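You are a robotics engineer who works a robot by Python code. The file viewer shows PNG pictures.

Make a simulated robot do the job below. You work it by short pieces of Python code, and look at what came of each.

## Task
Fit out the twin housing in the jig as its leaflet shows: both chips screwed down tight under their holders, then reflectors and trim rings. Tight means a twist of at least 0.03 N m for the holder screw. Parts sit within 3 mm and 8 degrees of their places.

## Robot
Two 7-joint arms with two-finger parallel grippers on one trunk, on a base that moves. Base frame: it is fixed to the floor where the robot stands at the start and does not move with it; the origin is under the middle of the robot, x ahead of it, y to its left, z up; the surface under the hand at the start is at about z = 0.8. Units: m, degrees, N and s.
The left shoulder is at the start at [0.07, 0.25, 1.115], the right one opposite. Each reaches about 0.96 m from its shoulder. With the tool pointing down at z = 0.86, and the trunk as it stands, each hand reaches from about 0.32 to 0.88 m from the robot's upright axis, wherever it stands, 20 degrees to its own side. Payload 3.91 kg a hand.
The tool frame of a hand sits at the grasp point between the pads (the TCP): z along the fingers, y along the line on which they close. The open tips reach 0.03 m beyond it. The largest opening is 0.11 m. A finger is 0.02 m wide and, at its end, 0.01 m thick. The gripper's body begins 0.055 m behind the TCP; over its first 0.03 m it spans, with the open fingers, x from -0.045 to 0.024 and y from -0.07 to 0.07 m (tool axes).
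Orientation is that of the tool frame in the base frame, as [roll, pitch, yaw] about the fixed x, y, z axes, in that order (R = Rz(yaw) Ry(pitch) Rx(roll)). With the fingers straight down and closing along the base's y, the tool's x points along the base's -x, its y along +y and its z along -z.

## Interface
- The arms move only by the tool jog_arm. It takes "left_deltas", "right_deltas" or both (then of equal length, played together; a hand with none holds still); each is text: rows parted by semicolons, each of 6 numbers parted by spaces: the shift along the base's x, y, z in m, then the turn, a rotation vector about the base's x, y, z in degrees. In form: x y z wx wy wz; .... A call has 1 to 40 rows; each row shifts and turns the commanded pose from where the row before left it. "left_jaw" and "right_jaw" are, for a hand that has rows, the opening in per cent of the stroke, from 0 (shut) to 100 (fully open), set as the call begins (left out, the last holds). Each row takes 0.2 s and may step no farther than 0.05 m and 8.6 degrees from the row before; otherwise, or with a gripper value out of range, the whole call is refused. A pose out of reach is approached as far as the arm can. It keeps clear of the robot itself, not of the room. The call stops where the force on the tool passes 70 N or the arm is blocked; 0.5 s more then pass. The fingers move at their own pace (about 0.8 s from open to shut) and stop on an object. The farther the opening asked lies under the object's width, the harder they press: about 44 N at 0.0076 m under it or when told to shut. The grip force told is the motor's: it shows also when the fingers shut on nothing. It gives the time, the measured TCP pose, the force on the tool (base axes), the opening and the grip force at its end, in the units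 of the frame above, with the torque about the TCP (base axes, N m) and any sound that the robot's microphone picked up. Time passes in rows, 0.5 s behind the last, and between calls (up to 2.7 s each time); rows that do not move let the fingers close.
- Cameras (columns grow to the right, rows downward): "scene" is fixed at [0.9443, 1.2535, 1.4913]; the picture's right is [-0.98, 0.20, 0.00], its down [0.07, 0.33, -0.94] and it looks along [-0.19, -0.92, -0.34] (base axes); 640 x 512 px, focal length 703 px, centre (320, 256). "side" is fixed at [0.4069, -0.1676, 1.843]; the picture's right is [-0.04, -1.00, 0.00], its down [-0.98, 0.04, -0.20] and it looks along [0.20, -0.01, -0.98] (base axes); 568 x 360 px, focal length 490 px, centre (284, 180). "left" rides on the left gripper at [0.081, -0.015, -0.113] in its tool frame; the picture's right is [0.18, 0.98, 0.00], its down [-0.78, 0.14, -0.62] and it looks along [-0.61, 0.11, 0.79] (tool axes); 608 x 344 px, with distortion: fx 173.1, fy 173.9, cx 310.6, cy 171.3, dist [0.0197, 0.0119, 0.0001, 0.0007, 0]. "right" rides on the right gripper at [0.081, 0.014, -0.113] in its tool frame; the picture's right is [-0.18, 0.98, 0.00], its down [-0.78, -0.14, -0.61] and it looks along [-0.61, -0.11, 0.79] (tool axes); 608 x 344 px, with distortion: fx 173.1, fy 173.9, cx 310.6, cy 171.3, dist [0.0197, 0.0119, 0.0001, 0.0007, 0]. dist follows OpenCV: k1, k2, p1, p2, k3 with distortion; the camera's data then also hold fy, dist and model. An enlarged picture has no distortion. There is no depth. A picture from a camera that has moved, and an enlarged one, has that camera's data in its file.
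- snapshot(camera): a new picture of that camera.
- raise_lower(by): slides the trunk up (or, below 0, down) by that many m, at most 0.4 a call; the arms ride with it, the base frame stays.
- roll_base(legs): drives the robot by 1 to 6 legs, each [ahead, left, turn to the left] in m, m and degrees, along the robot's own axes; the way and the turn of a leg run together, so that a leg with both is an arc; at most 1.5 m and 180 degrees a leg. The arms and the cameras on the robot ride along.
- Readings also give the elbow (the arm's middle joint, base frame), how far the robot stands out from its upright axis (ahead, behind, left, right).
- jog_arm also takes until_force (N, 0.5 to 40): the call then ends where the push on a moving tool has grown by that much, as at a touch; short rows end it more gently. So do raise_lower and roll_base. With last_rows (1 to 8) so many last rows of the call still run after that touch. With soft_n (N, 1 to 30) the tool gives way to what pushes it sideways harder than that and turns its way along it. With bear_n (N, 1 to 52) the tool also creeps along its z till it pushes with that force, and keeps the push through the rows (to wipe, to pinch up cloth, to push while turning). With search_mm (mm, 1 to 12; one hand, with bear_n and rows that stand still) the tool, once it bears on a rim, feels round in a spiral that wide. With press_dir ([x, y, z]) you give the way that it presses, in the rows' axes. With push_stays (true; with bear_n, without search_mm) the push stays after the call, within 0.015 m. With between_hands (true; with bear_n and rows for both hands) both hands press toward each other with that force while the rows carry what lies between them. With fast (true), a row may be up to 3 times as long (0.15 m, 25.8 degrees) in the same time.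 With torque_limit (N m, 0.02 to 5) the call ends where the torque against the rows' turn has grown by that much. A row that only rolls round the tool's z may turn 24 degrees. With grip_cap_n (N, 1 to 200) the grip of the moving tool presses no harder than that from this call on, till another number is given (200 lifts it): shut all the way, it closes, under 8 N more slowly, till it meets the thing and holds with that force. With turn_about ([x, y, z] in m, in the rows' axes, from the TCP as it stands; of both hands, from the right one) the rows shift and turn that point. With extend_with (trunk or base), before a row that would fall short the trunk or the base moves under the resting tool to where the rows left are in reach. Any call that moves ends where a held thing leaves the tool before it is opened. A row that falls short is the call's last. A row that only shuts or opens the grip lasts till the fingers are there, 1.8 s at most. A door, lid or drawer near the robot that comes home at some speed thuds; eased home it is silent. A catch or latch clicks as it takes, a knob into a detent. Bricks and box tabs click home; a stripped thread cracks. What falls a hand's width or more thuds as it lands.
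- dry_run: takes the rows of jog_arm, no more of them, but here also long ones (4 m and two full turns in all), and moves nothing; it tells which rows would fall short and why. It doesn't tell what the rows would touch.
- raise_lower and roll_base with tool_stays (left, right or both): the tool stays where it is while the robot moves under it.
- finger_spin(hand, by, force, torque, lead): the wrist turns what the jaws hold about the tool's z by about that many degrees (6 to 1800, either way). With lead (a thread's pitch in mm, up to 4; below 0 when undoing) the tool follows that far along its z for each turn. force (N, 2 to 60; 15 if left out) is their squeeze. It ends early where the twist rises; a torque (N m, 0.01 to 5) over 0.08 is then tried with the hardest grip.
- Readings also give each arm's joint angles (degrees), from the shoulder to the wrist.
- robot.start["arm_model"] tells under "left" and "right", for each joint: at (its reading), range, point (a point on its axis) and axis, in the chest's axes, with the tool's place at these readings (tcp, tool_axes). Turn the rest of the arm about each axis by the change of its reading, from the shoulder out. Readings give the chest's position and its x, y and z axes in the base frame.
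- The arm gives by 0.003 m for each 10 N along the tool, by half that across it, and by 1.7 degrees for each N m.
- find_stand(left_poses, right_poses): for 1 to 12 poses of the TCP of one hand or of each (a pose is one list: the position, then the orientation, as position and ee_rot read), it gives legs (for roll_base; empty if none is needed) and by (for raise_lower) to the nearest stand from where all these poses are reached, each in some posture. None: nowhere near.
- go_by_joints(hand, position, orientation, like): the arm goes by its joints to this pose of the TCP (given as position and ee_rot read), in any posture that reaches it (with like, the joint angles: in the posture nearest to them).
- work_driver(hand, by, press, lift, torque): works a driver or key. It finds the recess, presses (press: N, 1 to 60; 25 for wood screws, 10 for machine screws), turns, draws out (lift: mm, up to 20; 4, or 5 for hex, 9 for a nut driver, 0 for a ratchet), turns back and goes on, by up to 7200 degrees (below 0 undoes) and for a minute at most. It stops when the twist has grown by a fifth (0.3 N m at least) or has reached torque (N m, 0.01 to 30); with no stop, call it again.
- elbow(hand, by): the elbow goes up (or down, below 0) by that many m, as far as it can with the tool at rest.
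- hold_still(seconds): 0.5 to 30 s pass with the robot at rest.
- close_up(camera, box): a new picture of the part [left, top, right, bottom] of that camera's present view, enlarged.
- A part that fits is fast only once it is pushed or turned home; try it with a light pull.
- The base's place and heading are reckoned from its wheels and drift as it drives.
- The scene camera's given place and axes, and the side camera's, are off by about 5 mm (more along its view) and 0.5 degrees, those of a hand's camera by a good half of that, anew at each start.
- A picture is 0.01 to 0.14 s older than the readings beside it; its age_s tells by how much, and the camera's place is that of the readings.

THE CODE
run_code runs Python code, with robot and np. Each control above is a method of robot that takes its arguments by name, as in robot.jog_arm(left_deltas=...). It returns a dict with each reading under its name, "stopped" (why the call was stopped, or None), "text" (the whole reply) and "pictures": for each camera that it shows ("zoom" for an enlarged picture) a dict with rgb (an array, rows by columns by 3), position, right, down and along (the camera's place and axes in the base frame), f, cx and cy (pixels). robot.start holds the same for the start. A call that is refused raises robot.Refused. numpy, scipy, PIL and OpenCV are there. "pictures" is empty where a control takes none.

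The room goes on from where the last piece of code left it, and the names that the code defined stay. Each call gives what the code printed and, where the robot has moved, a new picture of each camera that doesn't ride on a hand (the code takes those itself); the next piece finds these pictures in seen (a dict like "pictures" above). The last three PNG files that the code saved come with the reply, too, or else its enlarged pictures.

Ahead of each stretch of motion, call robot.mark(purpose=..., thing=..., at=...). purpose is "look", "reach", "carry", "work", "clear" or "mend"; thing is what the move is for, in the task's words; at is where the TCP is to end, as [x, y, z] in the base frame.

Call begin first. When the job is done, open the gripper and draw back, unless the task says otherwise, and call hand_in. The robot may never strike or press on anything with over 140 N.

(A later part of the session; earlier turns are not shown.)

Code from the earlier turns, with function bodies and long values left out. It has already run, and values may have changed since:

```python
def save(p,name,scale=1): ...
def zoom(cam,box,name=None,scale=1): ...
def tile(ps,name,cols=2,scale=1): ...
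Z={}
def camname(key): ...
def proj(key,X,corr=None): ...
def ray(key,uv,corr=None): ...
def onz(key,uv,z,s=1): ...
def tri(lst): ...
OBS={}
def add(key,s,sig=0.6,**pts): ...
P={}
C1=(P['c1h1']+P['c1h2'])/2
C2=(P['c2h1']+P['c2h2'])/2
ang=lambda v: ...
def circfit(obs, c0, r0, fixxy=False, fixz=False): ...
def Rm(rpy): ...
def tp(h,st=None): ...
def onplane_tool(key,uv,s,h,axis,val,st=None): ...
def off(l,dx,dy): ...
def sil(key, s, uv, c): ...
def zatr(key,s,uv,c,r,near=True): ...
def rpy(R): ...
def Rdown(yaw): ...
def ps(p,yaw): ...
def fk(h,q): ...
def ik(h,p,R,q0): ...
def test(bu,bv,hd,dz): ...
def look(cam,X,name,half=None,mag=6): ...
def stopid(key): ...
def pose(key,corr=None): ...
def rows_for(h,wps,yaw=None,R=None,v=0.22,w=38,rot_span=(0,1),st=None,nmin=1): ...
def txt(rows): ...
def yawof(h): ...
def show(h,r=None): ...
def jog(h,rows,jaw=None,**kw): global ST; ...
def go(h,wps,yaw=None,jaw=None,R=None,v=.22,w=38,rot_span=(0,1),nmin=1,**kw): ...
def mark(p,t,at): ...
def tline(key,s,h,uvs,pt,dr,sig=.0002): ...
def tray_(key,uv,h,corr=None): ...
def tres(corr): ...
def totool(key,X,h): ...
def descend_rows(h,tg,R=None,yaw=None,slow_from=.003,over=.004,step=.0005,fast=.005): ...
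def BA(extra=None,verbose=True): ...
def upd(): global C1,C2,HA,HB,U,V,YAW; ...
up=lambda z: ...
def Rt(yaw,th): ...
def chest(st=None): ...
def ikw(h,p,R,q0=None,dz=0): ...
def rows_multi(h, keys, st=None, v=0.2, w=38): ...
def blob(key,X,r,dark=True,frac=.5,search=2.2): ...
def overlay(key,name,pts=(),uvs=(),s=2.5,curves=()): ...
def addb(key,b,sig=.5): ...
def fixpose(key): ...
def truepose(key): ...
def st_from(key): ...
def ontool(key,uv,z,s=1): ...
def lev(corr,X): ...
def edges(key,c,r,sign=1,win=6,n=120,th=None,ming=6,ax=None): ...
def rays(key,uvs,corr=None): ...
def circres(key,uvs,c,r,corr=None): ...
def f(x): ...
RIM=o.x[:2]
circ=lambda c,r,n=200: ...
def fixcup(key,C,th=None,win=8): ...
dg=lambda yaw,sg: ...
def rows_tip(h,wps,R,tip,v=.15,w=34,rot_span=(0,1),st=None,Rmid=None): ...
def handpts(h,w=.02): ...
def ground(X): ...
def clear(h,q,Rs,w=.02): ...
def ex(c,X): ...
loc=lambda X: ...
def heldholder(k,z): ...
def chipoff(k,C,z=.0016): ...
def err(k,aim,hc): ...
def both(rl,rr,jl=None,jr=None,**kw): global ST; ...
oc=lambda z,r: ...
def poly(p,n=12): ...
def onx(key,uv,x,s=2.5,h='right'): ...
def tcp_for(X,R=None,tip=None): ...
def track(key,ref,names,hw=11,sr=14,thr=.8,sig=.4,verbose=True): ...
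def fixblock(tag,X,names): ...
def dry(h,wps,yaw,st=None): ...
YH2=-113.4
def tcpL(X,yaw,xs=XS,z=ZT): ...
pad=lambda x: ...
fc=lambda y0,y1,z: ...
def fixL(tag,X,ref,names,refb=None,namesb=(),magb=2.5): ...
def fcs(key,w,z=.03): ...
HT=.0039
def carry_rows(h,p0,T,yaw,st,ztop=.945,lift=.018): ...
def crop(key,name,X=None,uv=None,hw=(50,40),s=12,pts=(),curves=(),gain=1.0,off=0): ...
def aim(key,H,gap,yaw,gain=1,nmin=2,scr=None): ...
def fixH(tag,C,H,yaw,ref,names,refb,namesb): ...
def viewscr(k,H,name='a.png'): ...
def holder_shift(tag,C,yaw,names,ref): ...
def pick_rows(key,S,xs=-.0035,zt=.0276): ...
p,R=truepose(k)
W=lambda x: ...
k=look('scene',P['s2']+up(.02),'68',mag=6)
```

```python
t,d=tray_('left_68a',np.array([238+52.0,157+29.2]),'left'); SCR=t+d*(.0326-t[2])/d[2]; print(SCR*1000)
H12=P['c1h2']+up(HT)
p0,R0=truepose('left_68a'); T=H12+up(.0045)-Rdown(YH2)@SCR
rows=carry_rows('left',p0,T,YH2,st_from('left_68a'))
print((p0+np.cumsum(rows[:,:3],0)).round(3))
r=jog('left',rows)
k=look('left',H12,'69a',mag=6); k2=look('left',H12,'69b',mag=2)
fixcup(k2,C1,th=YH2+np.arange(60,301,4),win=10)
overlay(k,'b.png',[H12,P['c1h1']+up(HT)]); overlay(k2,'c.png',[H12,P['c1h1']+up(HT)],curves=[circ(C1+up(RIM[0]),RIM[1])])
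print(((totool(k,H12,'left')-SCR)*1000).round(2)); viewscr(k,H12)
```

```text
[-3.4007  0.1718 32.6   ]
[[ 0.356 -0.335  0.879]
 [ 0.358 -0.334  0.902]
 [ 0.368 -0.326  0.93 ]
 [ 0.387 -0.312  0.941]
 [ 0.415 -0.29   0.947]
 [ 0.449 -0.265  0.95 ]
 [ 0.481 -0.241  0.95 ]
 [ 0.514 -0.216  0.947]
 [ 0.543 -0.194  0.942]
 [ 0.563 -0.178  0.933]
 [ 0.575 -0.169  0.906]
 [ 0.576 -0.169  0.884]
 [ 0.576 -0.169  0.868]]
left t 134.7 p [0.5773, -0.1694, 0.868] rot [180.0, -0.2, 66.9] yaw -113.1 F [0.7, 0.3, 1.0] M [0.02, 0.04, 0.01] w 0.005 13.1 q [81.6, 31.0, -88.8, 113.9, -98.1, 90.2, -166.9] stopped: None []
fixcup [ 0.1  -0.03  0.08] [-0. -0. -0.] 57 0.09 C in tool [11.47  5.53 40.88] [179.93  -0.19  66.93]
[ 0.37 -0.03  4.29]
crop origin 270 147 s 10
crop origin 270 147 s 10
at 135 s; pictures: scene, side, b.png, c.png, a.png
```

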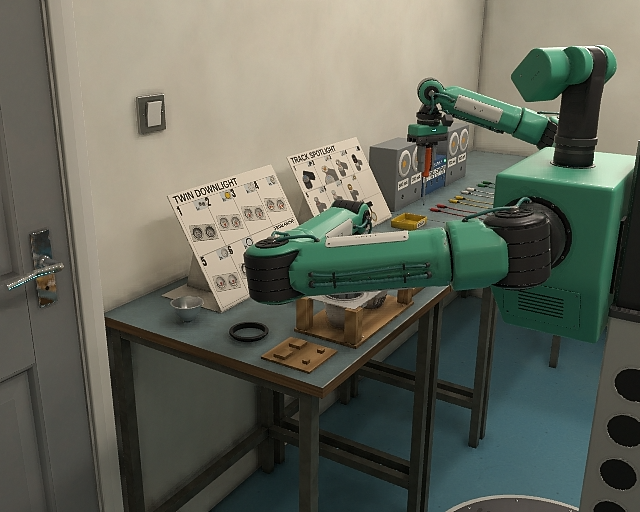

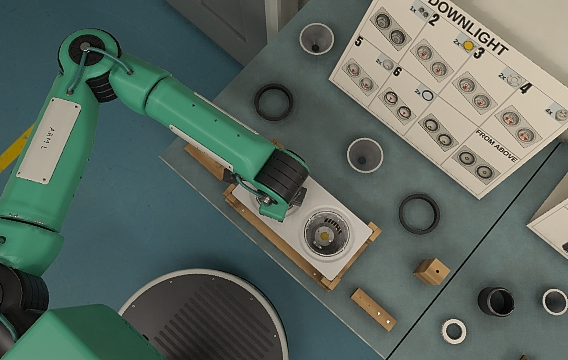

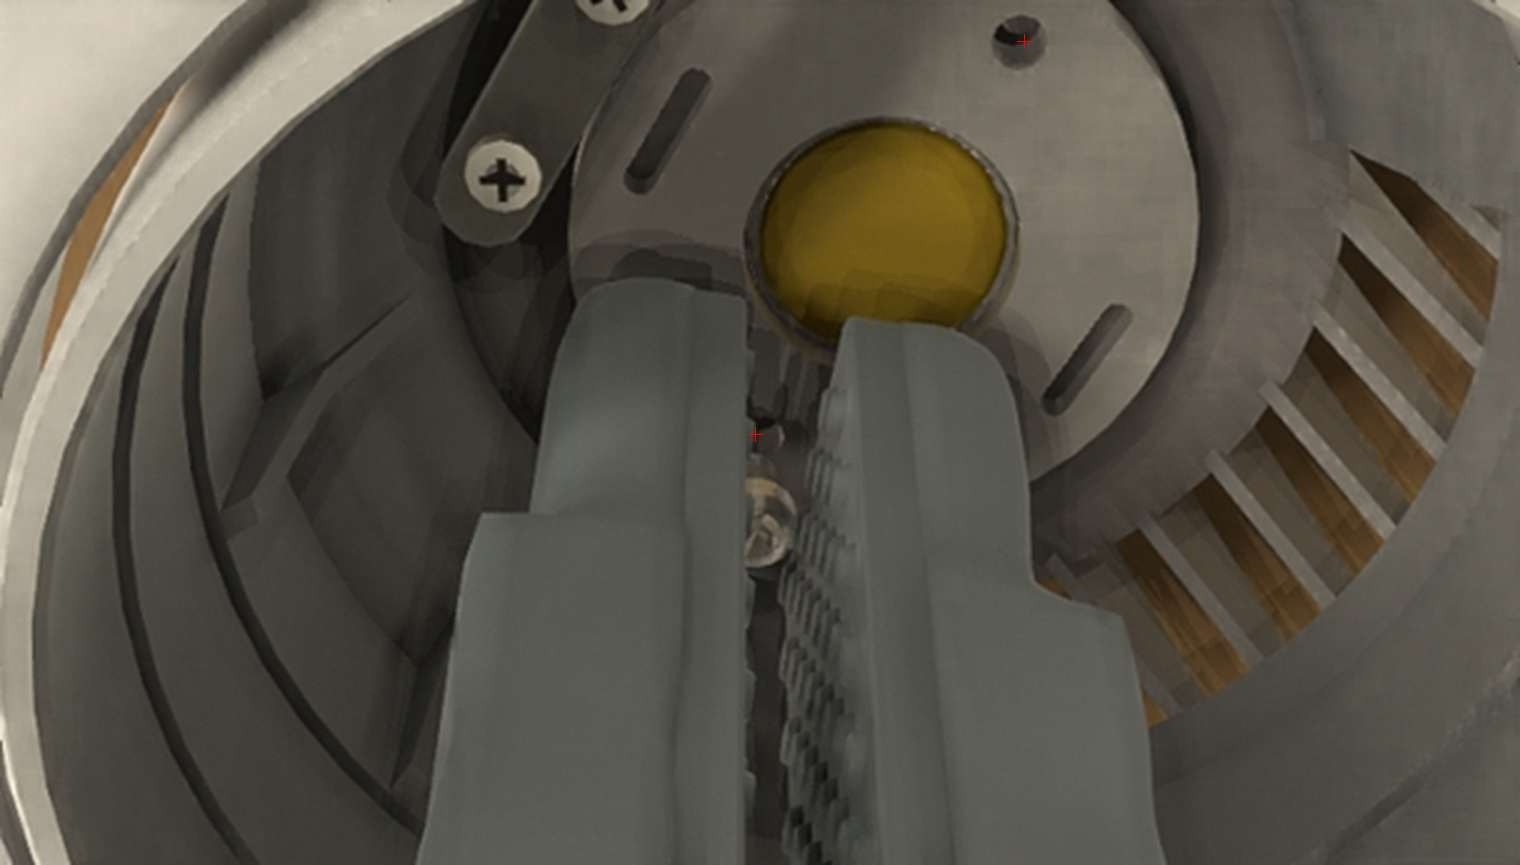

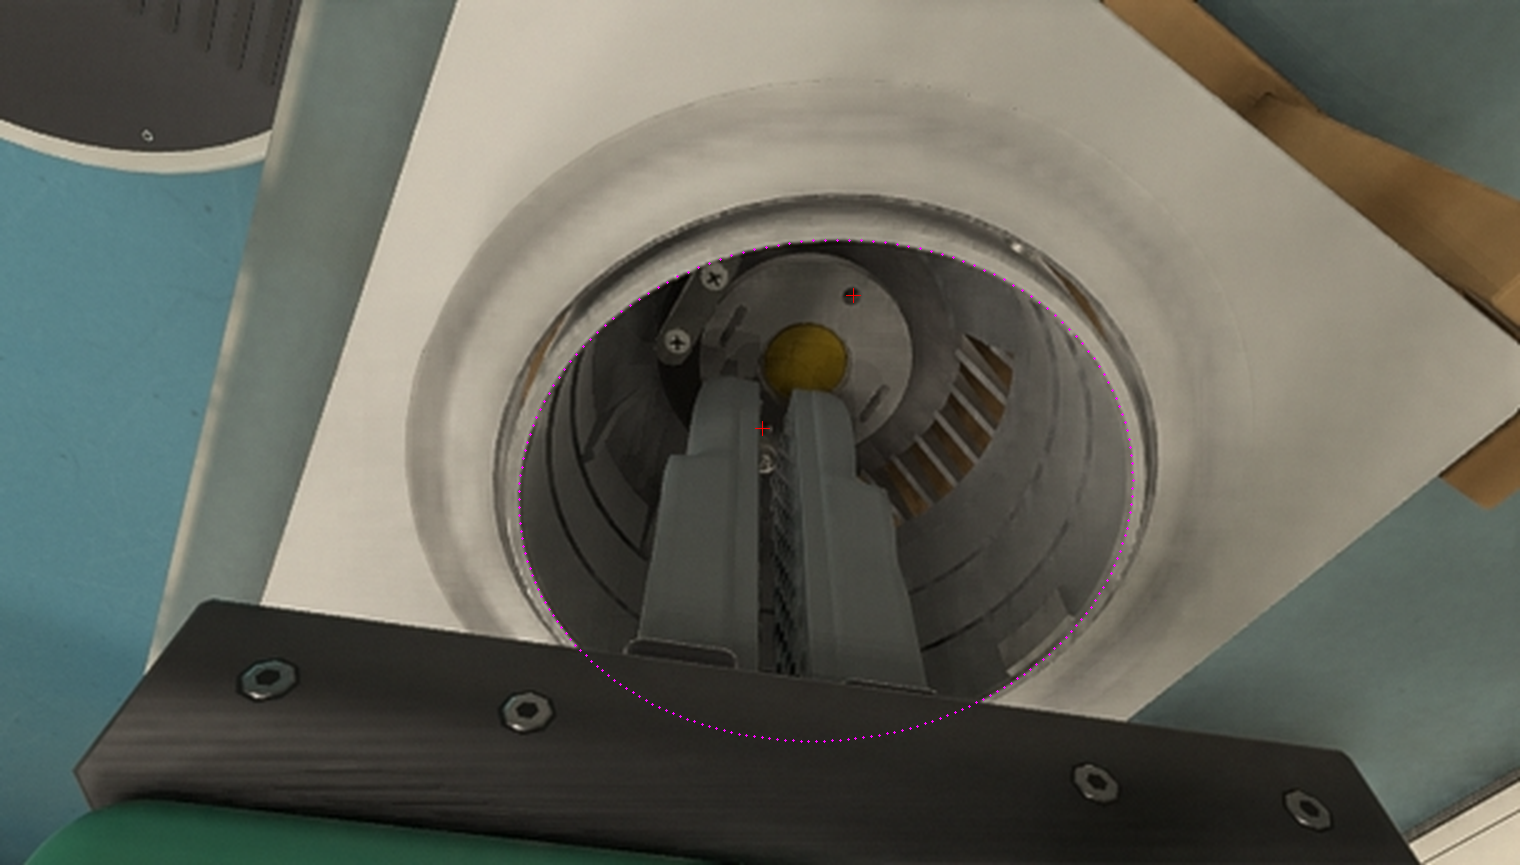

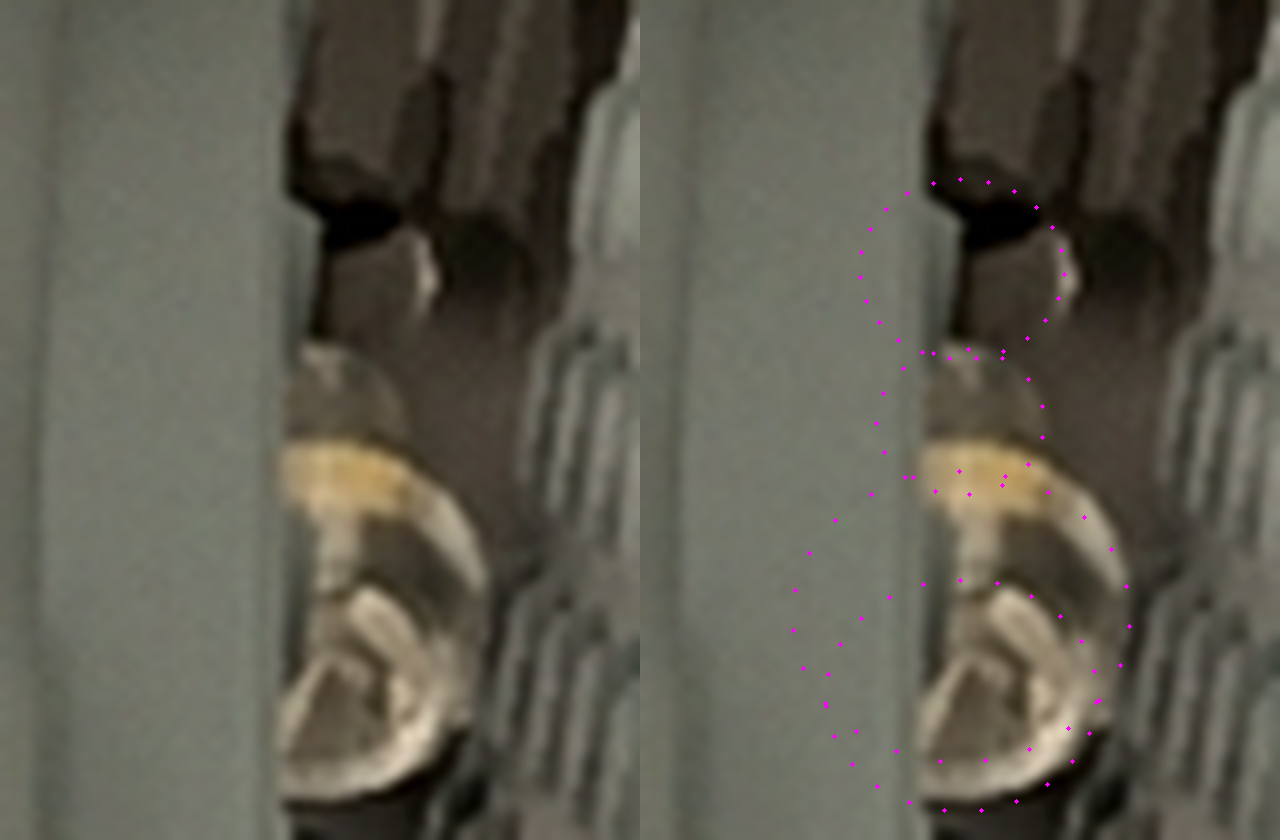

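```python
zh=P['c1h1'][2]+HT
for n,uv in dict(g1h1=(1020,41),g1a=(668,131),g1b=(1088,359)).items():
    P[n]=onz('left_69a',uv,zh,2.5); add('left_69a',2.5,**{n:uv})
P['c1s2']=onz('left_69a',(502,178),P['c2s2'][2],2.5); add('left_69a',2.5,c1s2=(502,178))
P['c1s1']=onz('left_69b',(714,277),P['c2s2'][2],2.5); add('left_69b',2.5,c1s1=(714,277),c1s2=(677,342))
p,R=truepose('left_69a'); H12=H12+R@np.array([-.0001,.00037,0])
e=R@np.array([.0,.00034,0])
rows=np.array([np.r_[e[:2],-.0014,0,0,0]]+[[0,0,-z,0,0,0] for z in (.0014,.001,.0008,.0008,.0007,.0007)])
r=jog('left',rows,until_force=2)
N1=(['g1h1','g1a','g1b','c1s2'],'left_69b',['c1s1','c1s2'])
k=fixH('70',C1,H12,YH2,'left_69a',*N1); viewscr(k,H12)
```

```text
left t 136.1 p [0.5763, -0.1693, 0.8657] rot [180.0, -0.2, 66.9] yaw -113.1 F [-0.3, 0.4, -0.6] M [0.02, 0.01, 0.04] w 0.005 12.7 q [81.3, 31.0, -89.0, 113.8, -98.4, 89.9, -167.1] stopped: stopped in row 4 (left hand): the force on the tool changed by as much as was asked; the commanded pose now lies on the row's line, as far along as the tool got []
left_70a {'g1a': (0.96, [-3.8, 2.4]), 'g1b': (0.97, [0.4, -2.2]), 'c1s2': (0.99, [-3.2, 2.3])}
left_70b {'c1s1': (0.92, [-0.9, 1.2]), 'c1s2': (0.96, [-1.0, 1.0])}
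fixcup [ 0.44 -0.72  0.5 ] [-0.08 -0.02  0.04] 56 0.13 C in tool [11.48  4.38 37.72] [179.91  -0.12  66.75]
H in tool [-3.14 -0.6  33.74] H-scr [ 0.26 -0.77  1.14]
crop origin 273 138 s 10
crop origin 273 138 s 10
at 136 s; pictures: scene, side, a.png
```

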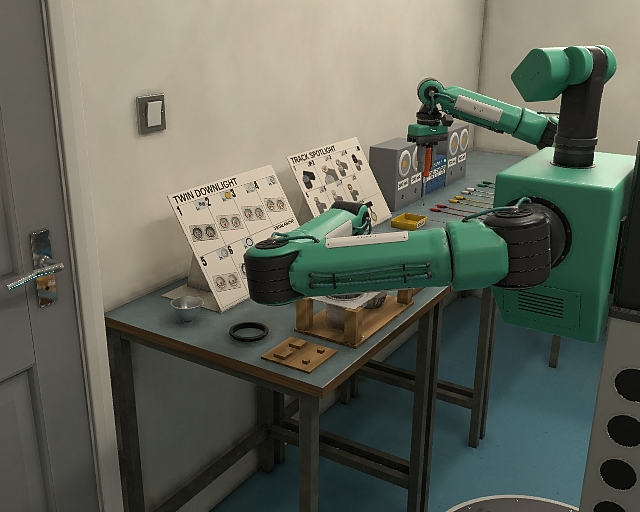

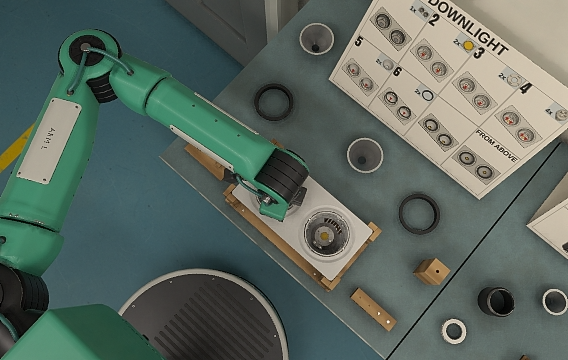

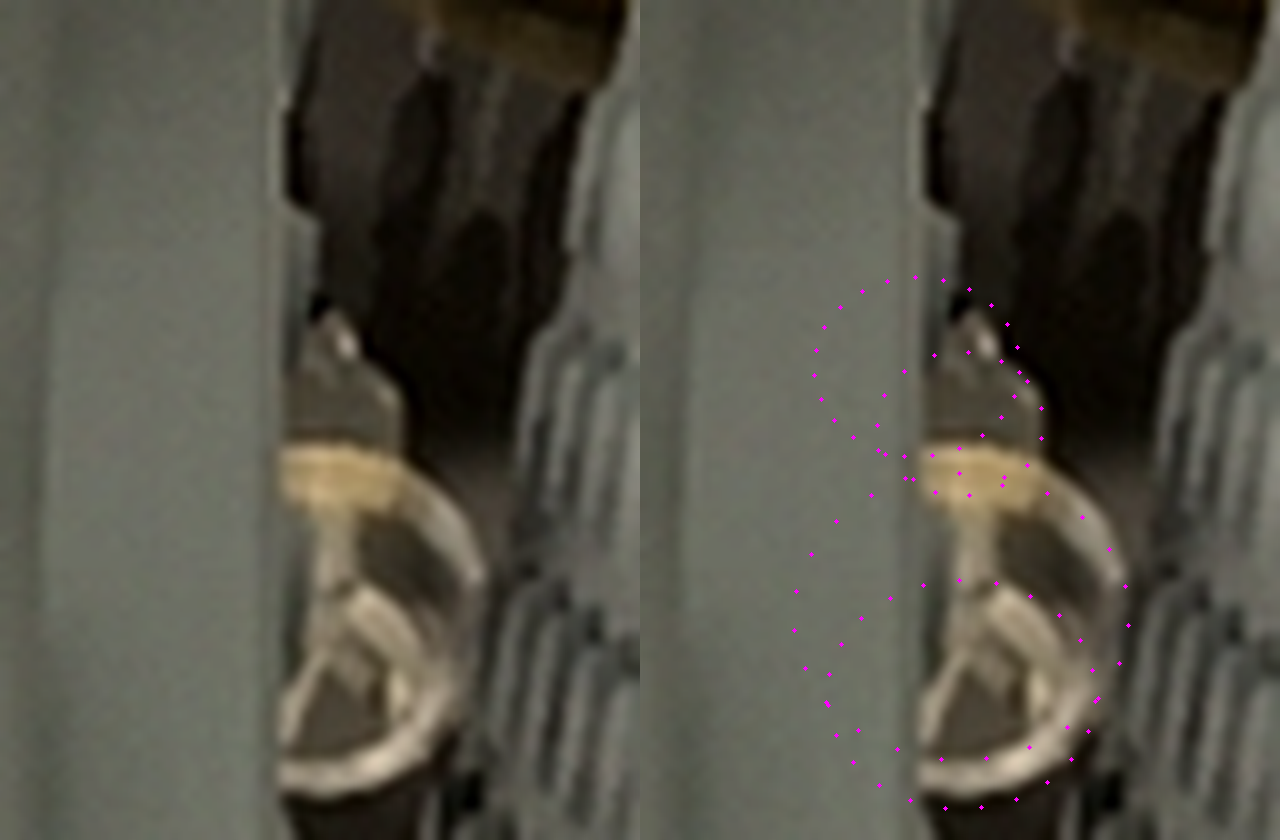

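```python
p,R=truepose('left_70a'); e=R@np.array([.0004,-.0007,0])
rows=np.array([np.r_[e[:2],.0003,0,0,0]]+[[0,0,-z,0,0,0] for z in (.0006,.0007,.0007,.0007,.0006)])
r=jog('left',rows,until_force=2.5)
k=fixH('71',C1,H12,YH2,'left_69a',*N1); viewscr(k,H12)
```

```text
left t 137.6 p [0.5779, -0.1694, 0.8624] rot [180.0, -0.2, 66.9] yaw -113.1 F [-0.3, 0.2, -0.5] M [0.03, 0.0, 0.02] w 0.005 12.2 q [81.1, 31.0, -89.2, 113.8, -98.7, 89.7, -167.0] stopped: None []
left_71a {'g1a': (0.98, [-2.0, 0.9]), 'g1b': (0.98, [0.3, -3.2]), 'c1s2': (0.97, [-1.3, 0.7])}
left_71b {'c1s2': (0.92, [-0.5, 0.3])}
fixcup [ 0.37  0.06 -0.39] [ 0.01 -0.06  0.07] 59 0.13 C in tool [10.97  5.16 34.78] [179.9   -0.14  66.78]
H in tool [-3.65  0.18 30.79] H-scr [-0.25  0.01 -1.81]
crop origin 270 123 s 10
crop origin 270 123 s 10
at 138 s; pictures: scene, side, a.png
```

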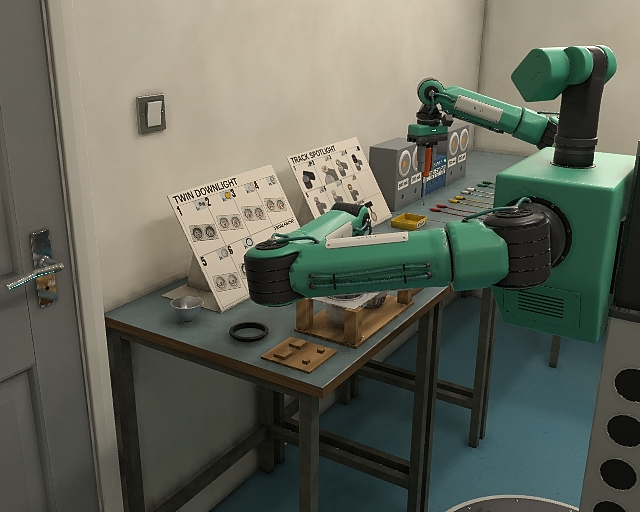

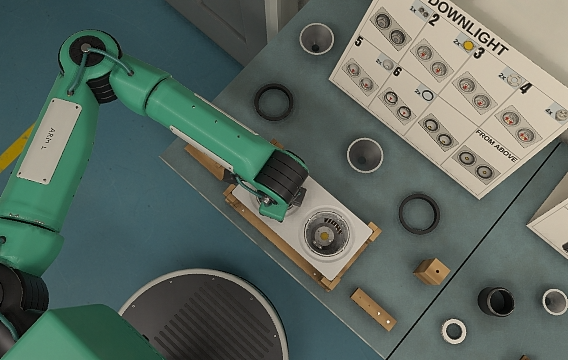

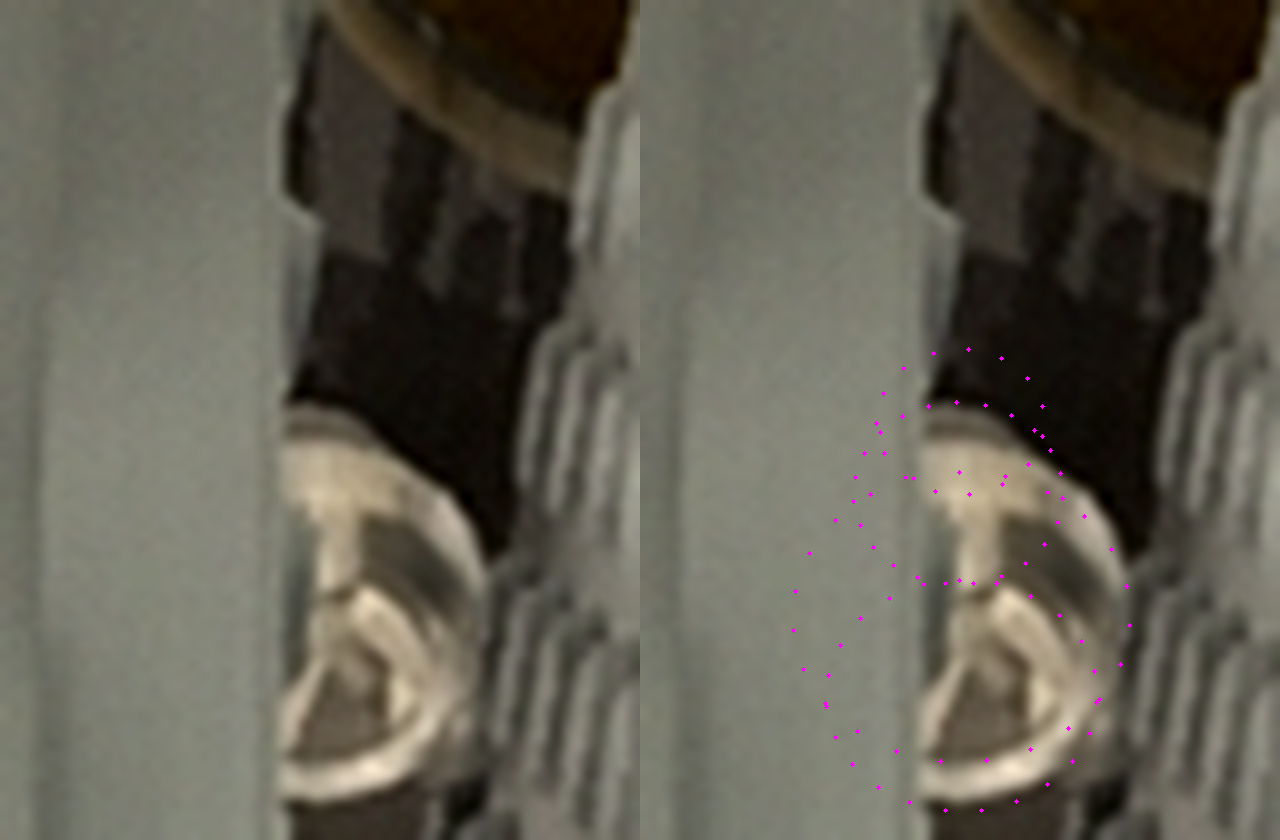

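```python
mark('clear','holder screw',tp('left')[0]+up(.07))
r=jog('left',np.array([[0,0,0,0,0,0],[0,0,.001,0,0,0]]),jaw=.0087)
k=fixH('72',C1,H12,YH2,'left_69a',*N1)
crop(k,'a.png',X=H12,hw=(50,42),s=10,gain=1.8,off=10,curves=[circ(H12+up(.0045),.0024,24)])
p0=truepose(k)[0]; YP=-40; T=tcpL(P['s3']+up(.005),YP,xs=-.0035)
def carry_rows(h,p0,T,yaw,st,ztop=.945,lift=.018,rot_span=(.2,.85)):
    d=(T-p0)*np.array([1,1,0]); L=np.linalg.norm(d); e=d/L
    wps=[p0+up(lift),np.r_[p0[:2],.905]+e*.002,np.r_[p0[:2],ztop-.008]+e*.022,np.r_[(p0+d*.5)[:2],ztop+.005],np.r_[T[:2],ztop-.008]-e*.022,np.r_[T[:2],.905]-e*.001,T]
    return rows_for(h,wps,yaw=yaw,st=st,v=.2,w=40,rot_span=rot_span)
rows=np.r_[[[0,0,.004,0,0,0]],carry_rows('left',p0+up(.004),T,YP,{'left_position':p0+up(.004),'left_ee_rot':st_from(k)['left_ee_rot']},lift=.015,rot_span=(.1,.95))]
print(len(rows),robot.dry_run(left_deltas=txt(rows))['text'][:300]); print(np.c_[(p0+np.cumsum(rows[:,:3],0)).round(3),np.cumsum(rows[:,5]).round()])
```

```text
left t 138.2 p [0.5781, -0.1681, 0.8616] rot [180.0, -0.3, 66.8] yaw -113.2 F [-0.4, -0.5, 0.0] M [-0.01, 0.01, 0.0] w 0.0095 0.0 q [81.1, 30.9, -89.2, 113.8, -98.7, 89.8, -166.9] stopped: None []
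left_72a {'g1a': (0.96, [-2.7, 3.2]), 'g1b': (0.93, [1.3, -2.7]), 'c1s2': (0.94, [-2.4, 4.1])}
left_72b {'c1s2': (0.92, [-0.9, 1.6])}
fixcup [ 0.69 -0.48 -0.57] [-0.04 -0.12  0.02] 57 0.17 C in tool [11.42  5.77 34.95] [179.96  -0.15  66.83]
H in tool [-3.2   0.77 30.97] H-scr [ 0.2   0.6  -1.63]
crop origin 250 134 s 10
15 every row is in reach
[[ 0.576 -0.169  0.866  0.   ]
 [ 0.576 -0.169  0.881  0.   ]
 [ 0.574 -0.17   0.904  0.   ]
 [ 0.564 -0.178  0.931  5.   ]
 [ 0.546 -0.192  0.941 11.   ]
 [ 0.519 -0.213  0.946 19.   ]
 [ 0.486 -0.238  0.949 26.   ]
 [ 0.454 -0.263  0.95  34.   ]
 [ 0.421 -0.288  0.949 42.   ]
 [ 0.389 -0.313  0.945 50.   ]
 [ 0.363 -0.333  0.94  57.   ]
 [ 0.344 -0.348  0.926 64.   ]
 [ 0.337 -0.353  0.899 70.   ]
 [ 0.336 -0.353  0.877 73.   ]
 [ 0.336 -0.354  0.86  73.   ]]
at 138 s; pictures: scene, side, a.png
```

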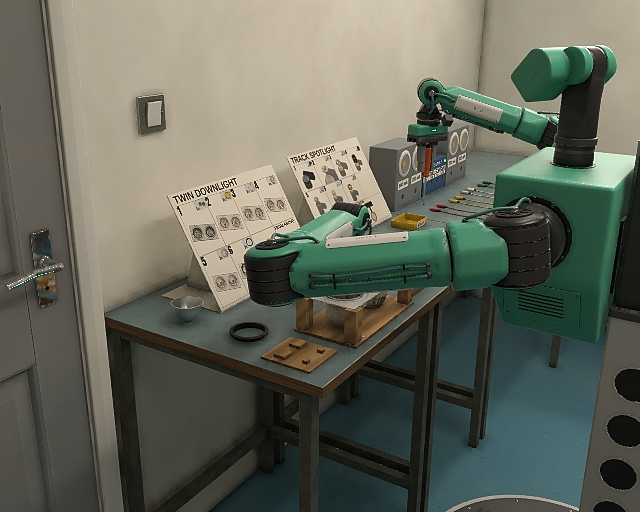

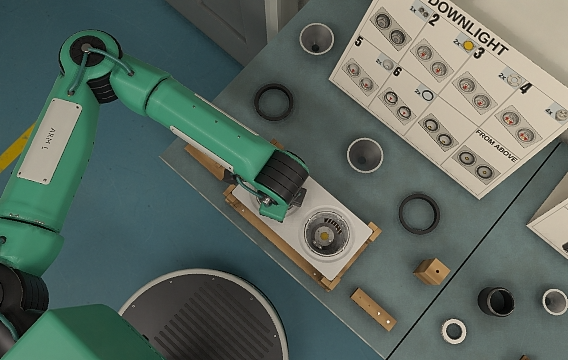

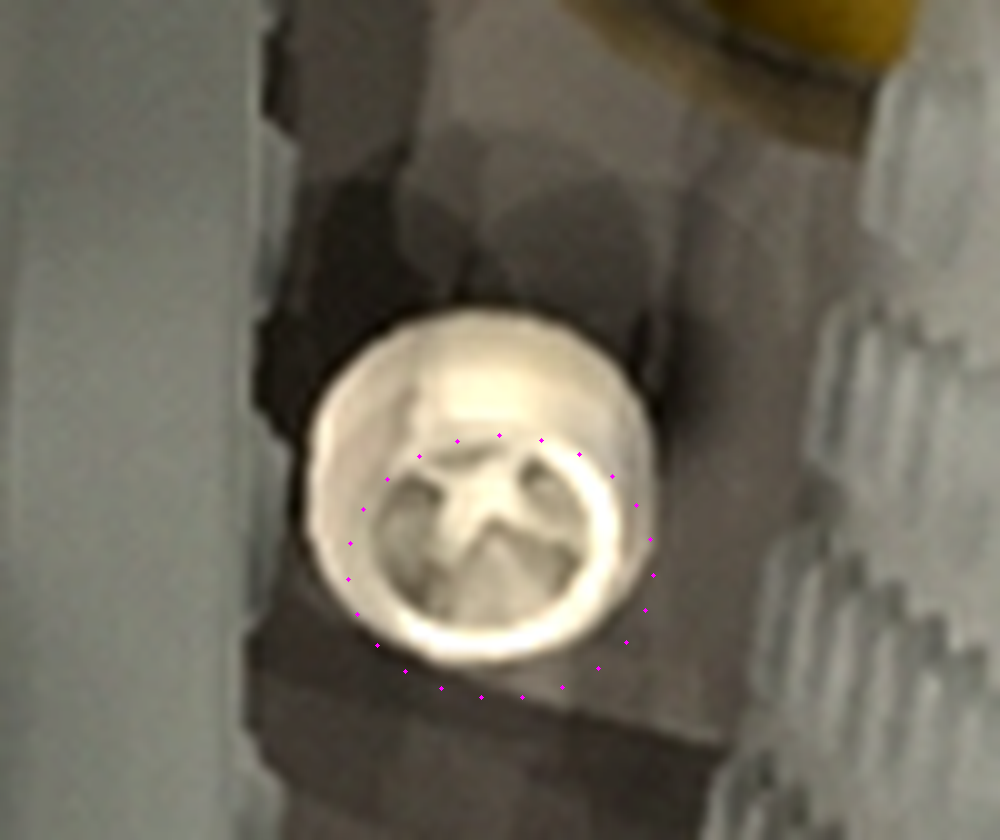

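```python
mark('reach','holder screw',T)
r=jog('left',rows)
k=look('left',P['s3'],'73a',mag=6); overlay(k,'a.png',[P[n] for n in ['s3','s4','o1','bA','bB','bC','bD']])
k=look('left',P['s3'],'73b',mag=2.5); overlay(k,'b.png',[P[n] for n in ['s3','s4','o1','bA','bB','bA0','bB0','q6','bD','bD0','bC']])
k=look('side',(C1+C2)/2,'73',mag=4); save(Z[k],'c.png',2.4)
```

```text
left t 141.6 p [0.3375, -0.3525, 0.8625] rot [179.9, 0.1, 139.9] yaw -40.1 F [-0.4, -1.1, -0.5] M [-0.02, 0.03, 0.02] w 0.0095 0.0 q [82.6, -12.0, -91.8, 83.5, -97.5, 89.0, -81.0] stopped: None []
at 142 s; pictures: scene, side, a.png, b.png, c.png
```

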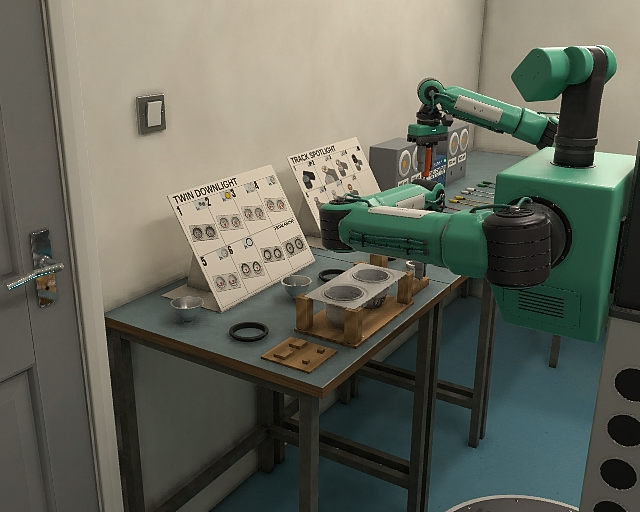

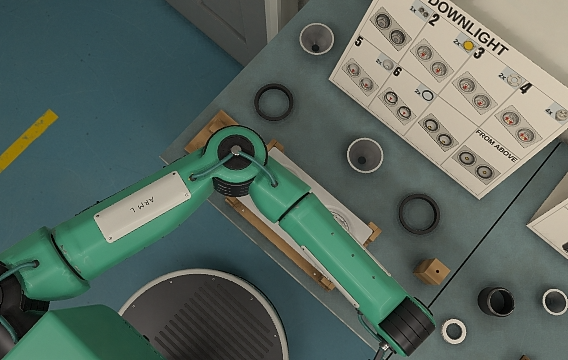

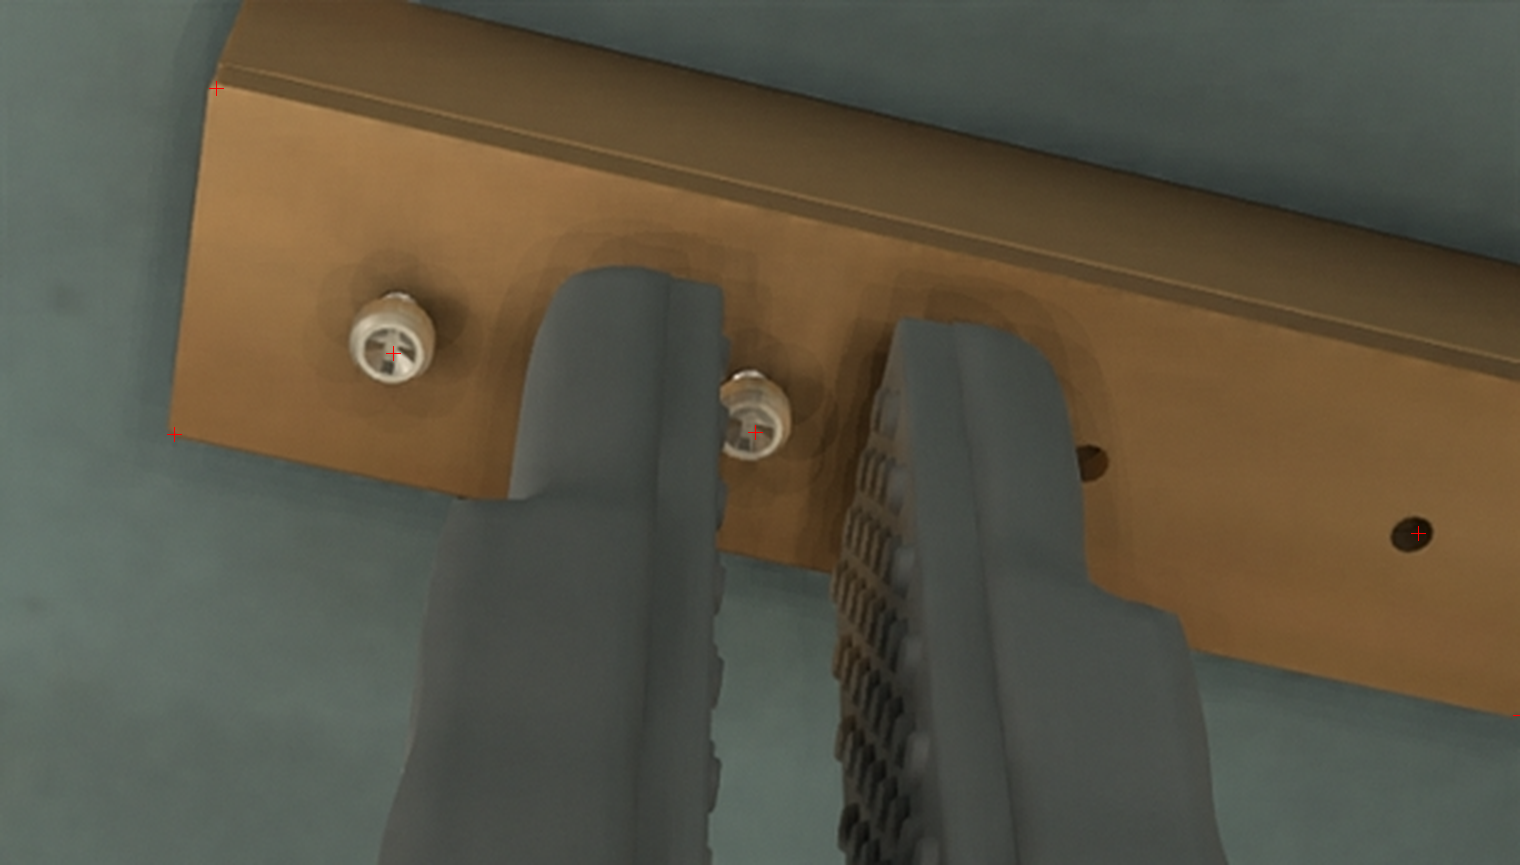

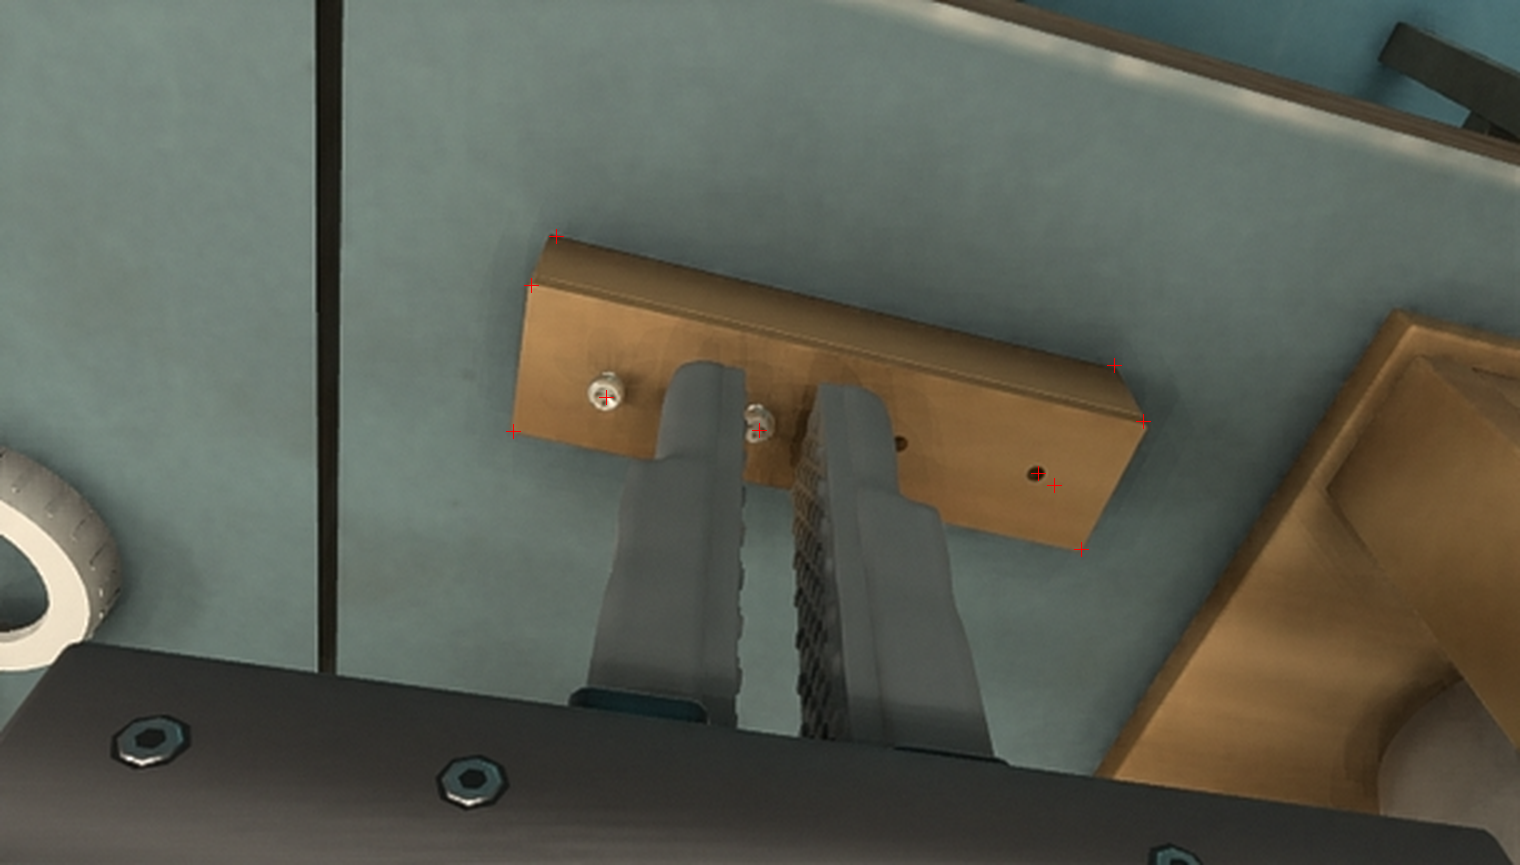

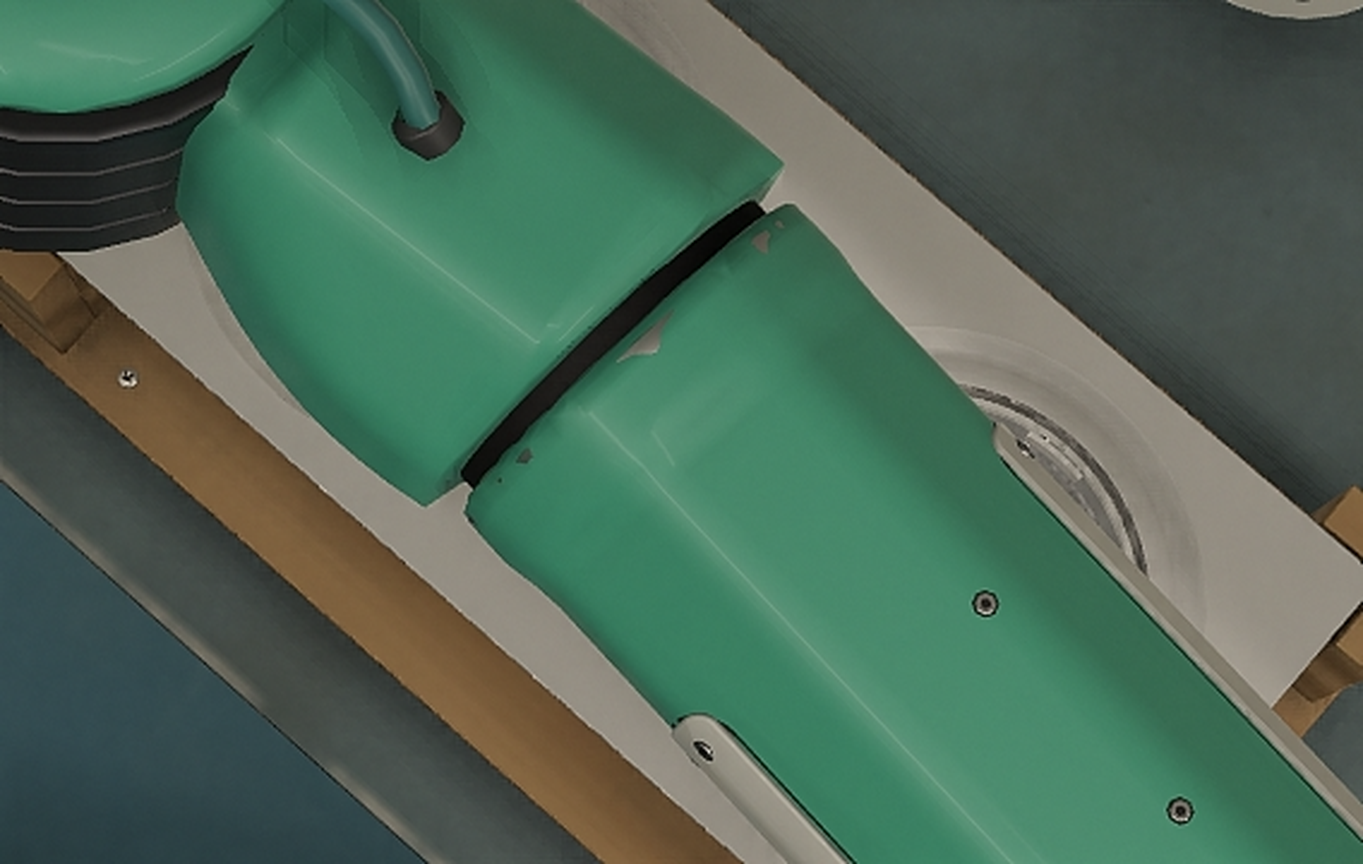

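```python
add('left_73a',2.5,s3=(748,431),s4=(390,355),o1=(1412,534),bD=(210,87),bC=(170,432))
add('left_73b',2.5,bA=(1146,428),bB=(1080,549),bD0=(551,235),bA0=(1114,367))
OBS[('left_73b','bA')]=(OBS[('left_73b','bA')][0],2.0)
fixpose('left_73a'); print(totool('left_73a',P['s3'],'left')*1000,rpy(truepose('left_73a')[1]))
rows,T=pick_rows('left_73a',P['s3'],zt=.0268); print(rows*1000); mark('reach','holder screw',T)
r=jog('left',rows)
k=fixL('74',P['s3'],'left_73a',['s3','s4','o1','bD','bC'],'left_73b',['bB','bA0','bD0']); overlay(k,'a.png',[P[n] for n in ['s3','s4','o1','bD','bC']])
```

```text
fix [ 0.4  -0.02  0.03] [-0.02 -0.   -0.02] max res 2.3
[-3.3646 -1.1756 36.5976] [179.8533   0.2236 139.9663]
[[-0.8317 -0.8691 -3.4307  0.      0.      0.    ]
 [-0.2079 -0.2173 -3.9208  0.      0.      0.    ]
 [ 0.      0.     -2.4505  0.      0.      0.    ]]
left t 142.5 p [0.3366, -0.354, 0.8518] rot [179.9, 0.2, 139.8] yaw -40.2 F [0.7, -0.5, 0.0] M [-0.01, 0.01, -0.02] w 0.0095 0.1 q [82.0, -12.2, -92.6, 82.9, -98.1, 88.2, -81.3] stopped: None []
left_74a {'s4': (0.96, [-0.1, 0.9]), 'bD': (0.98, [-0.9, -0.3]), 'bC': (0.99, [-0.2, -0.7])}
left_74b {'bB': (0.99, [-0.2, -0.1]), 'bA0': (0.98, [1.0, 1.2]), 'bD0': (0.98, [-1.9, -0.5])}
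fix [ 0.05 -0.2   0.35] [-0.04 -0.   -0.05] max res 2.8
in tool [-2.41  0.56 26.24] [179.88   0.23 139.85]
at 143 s; pictures: scene, side, a.png
```

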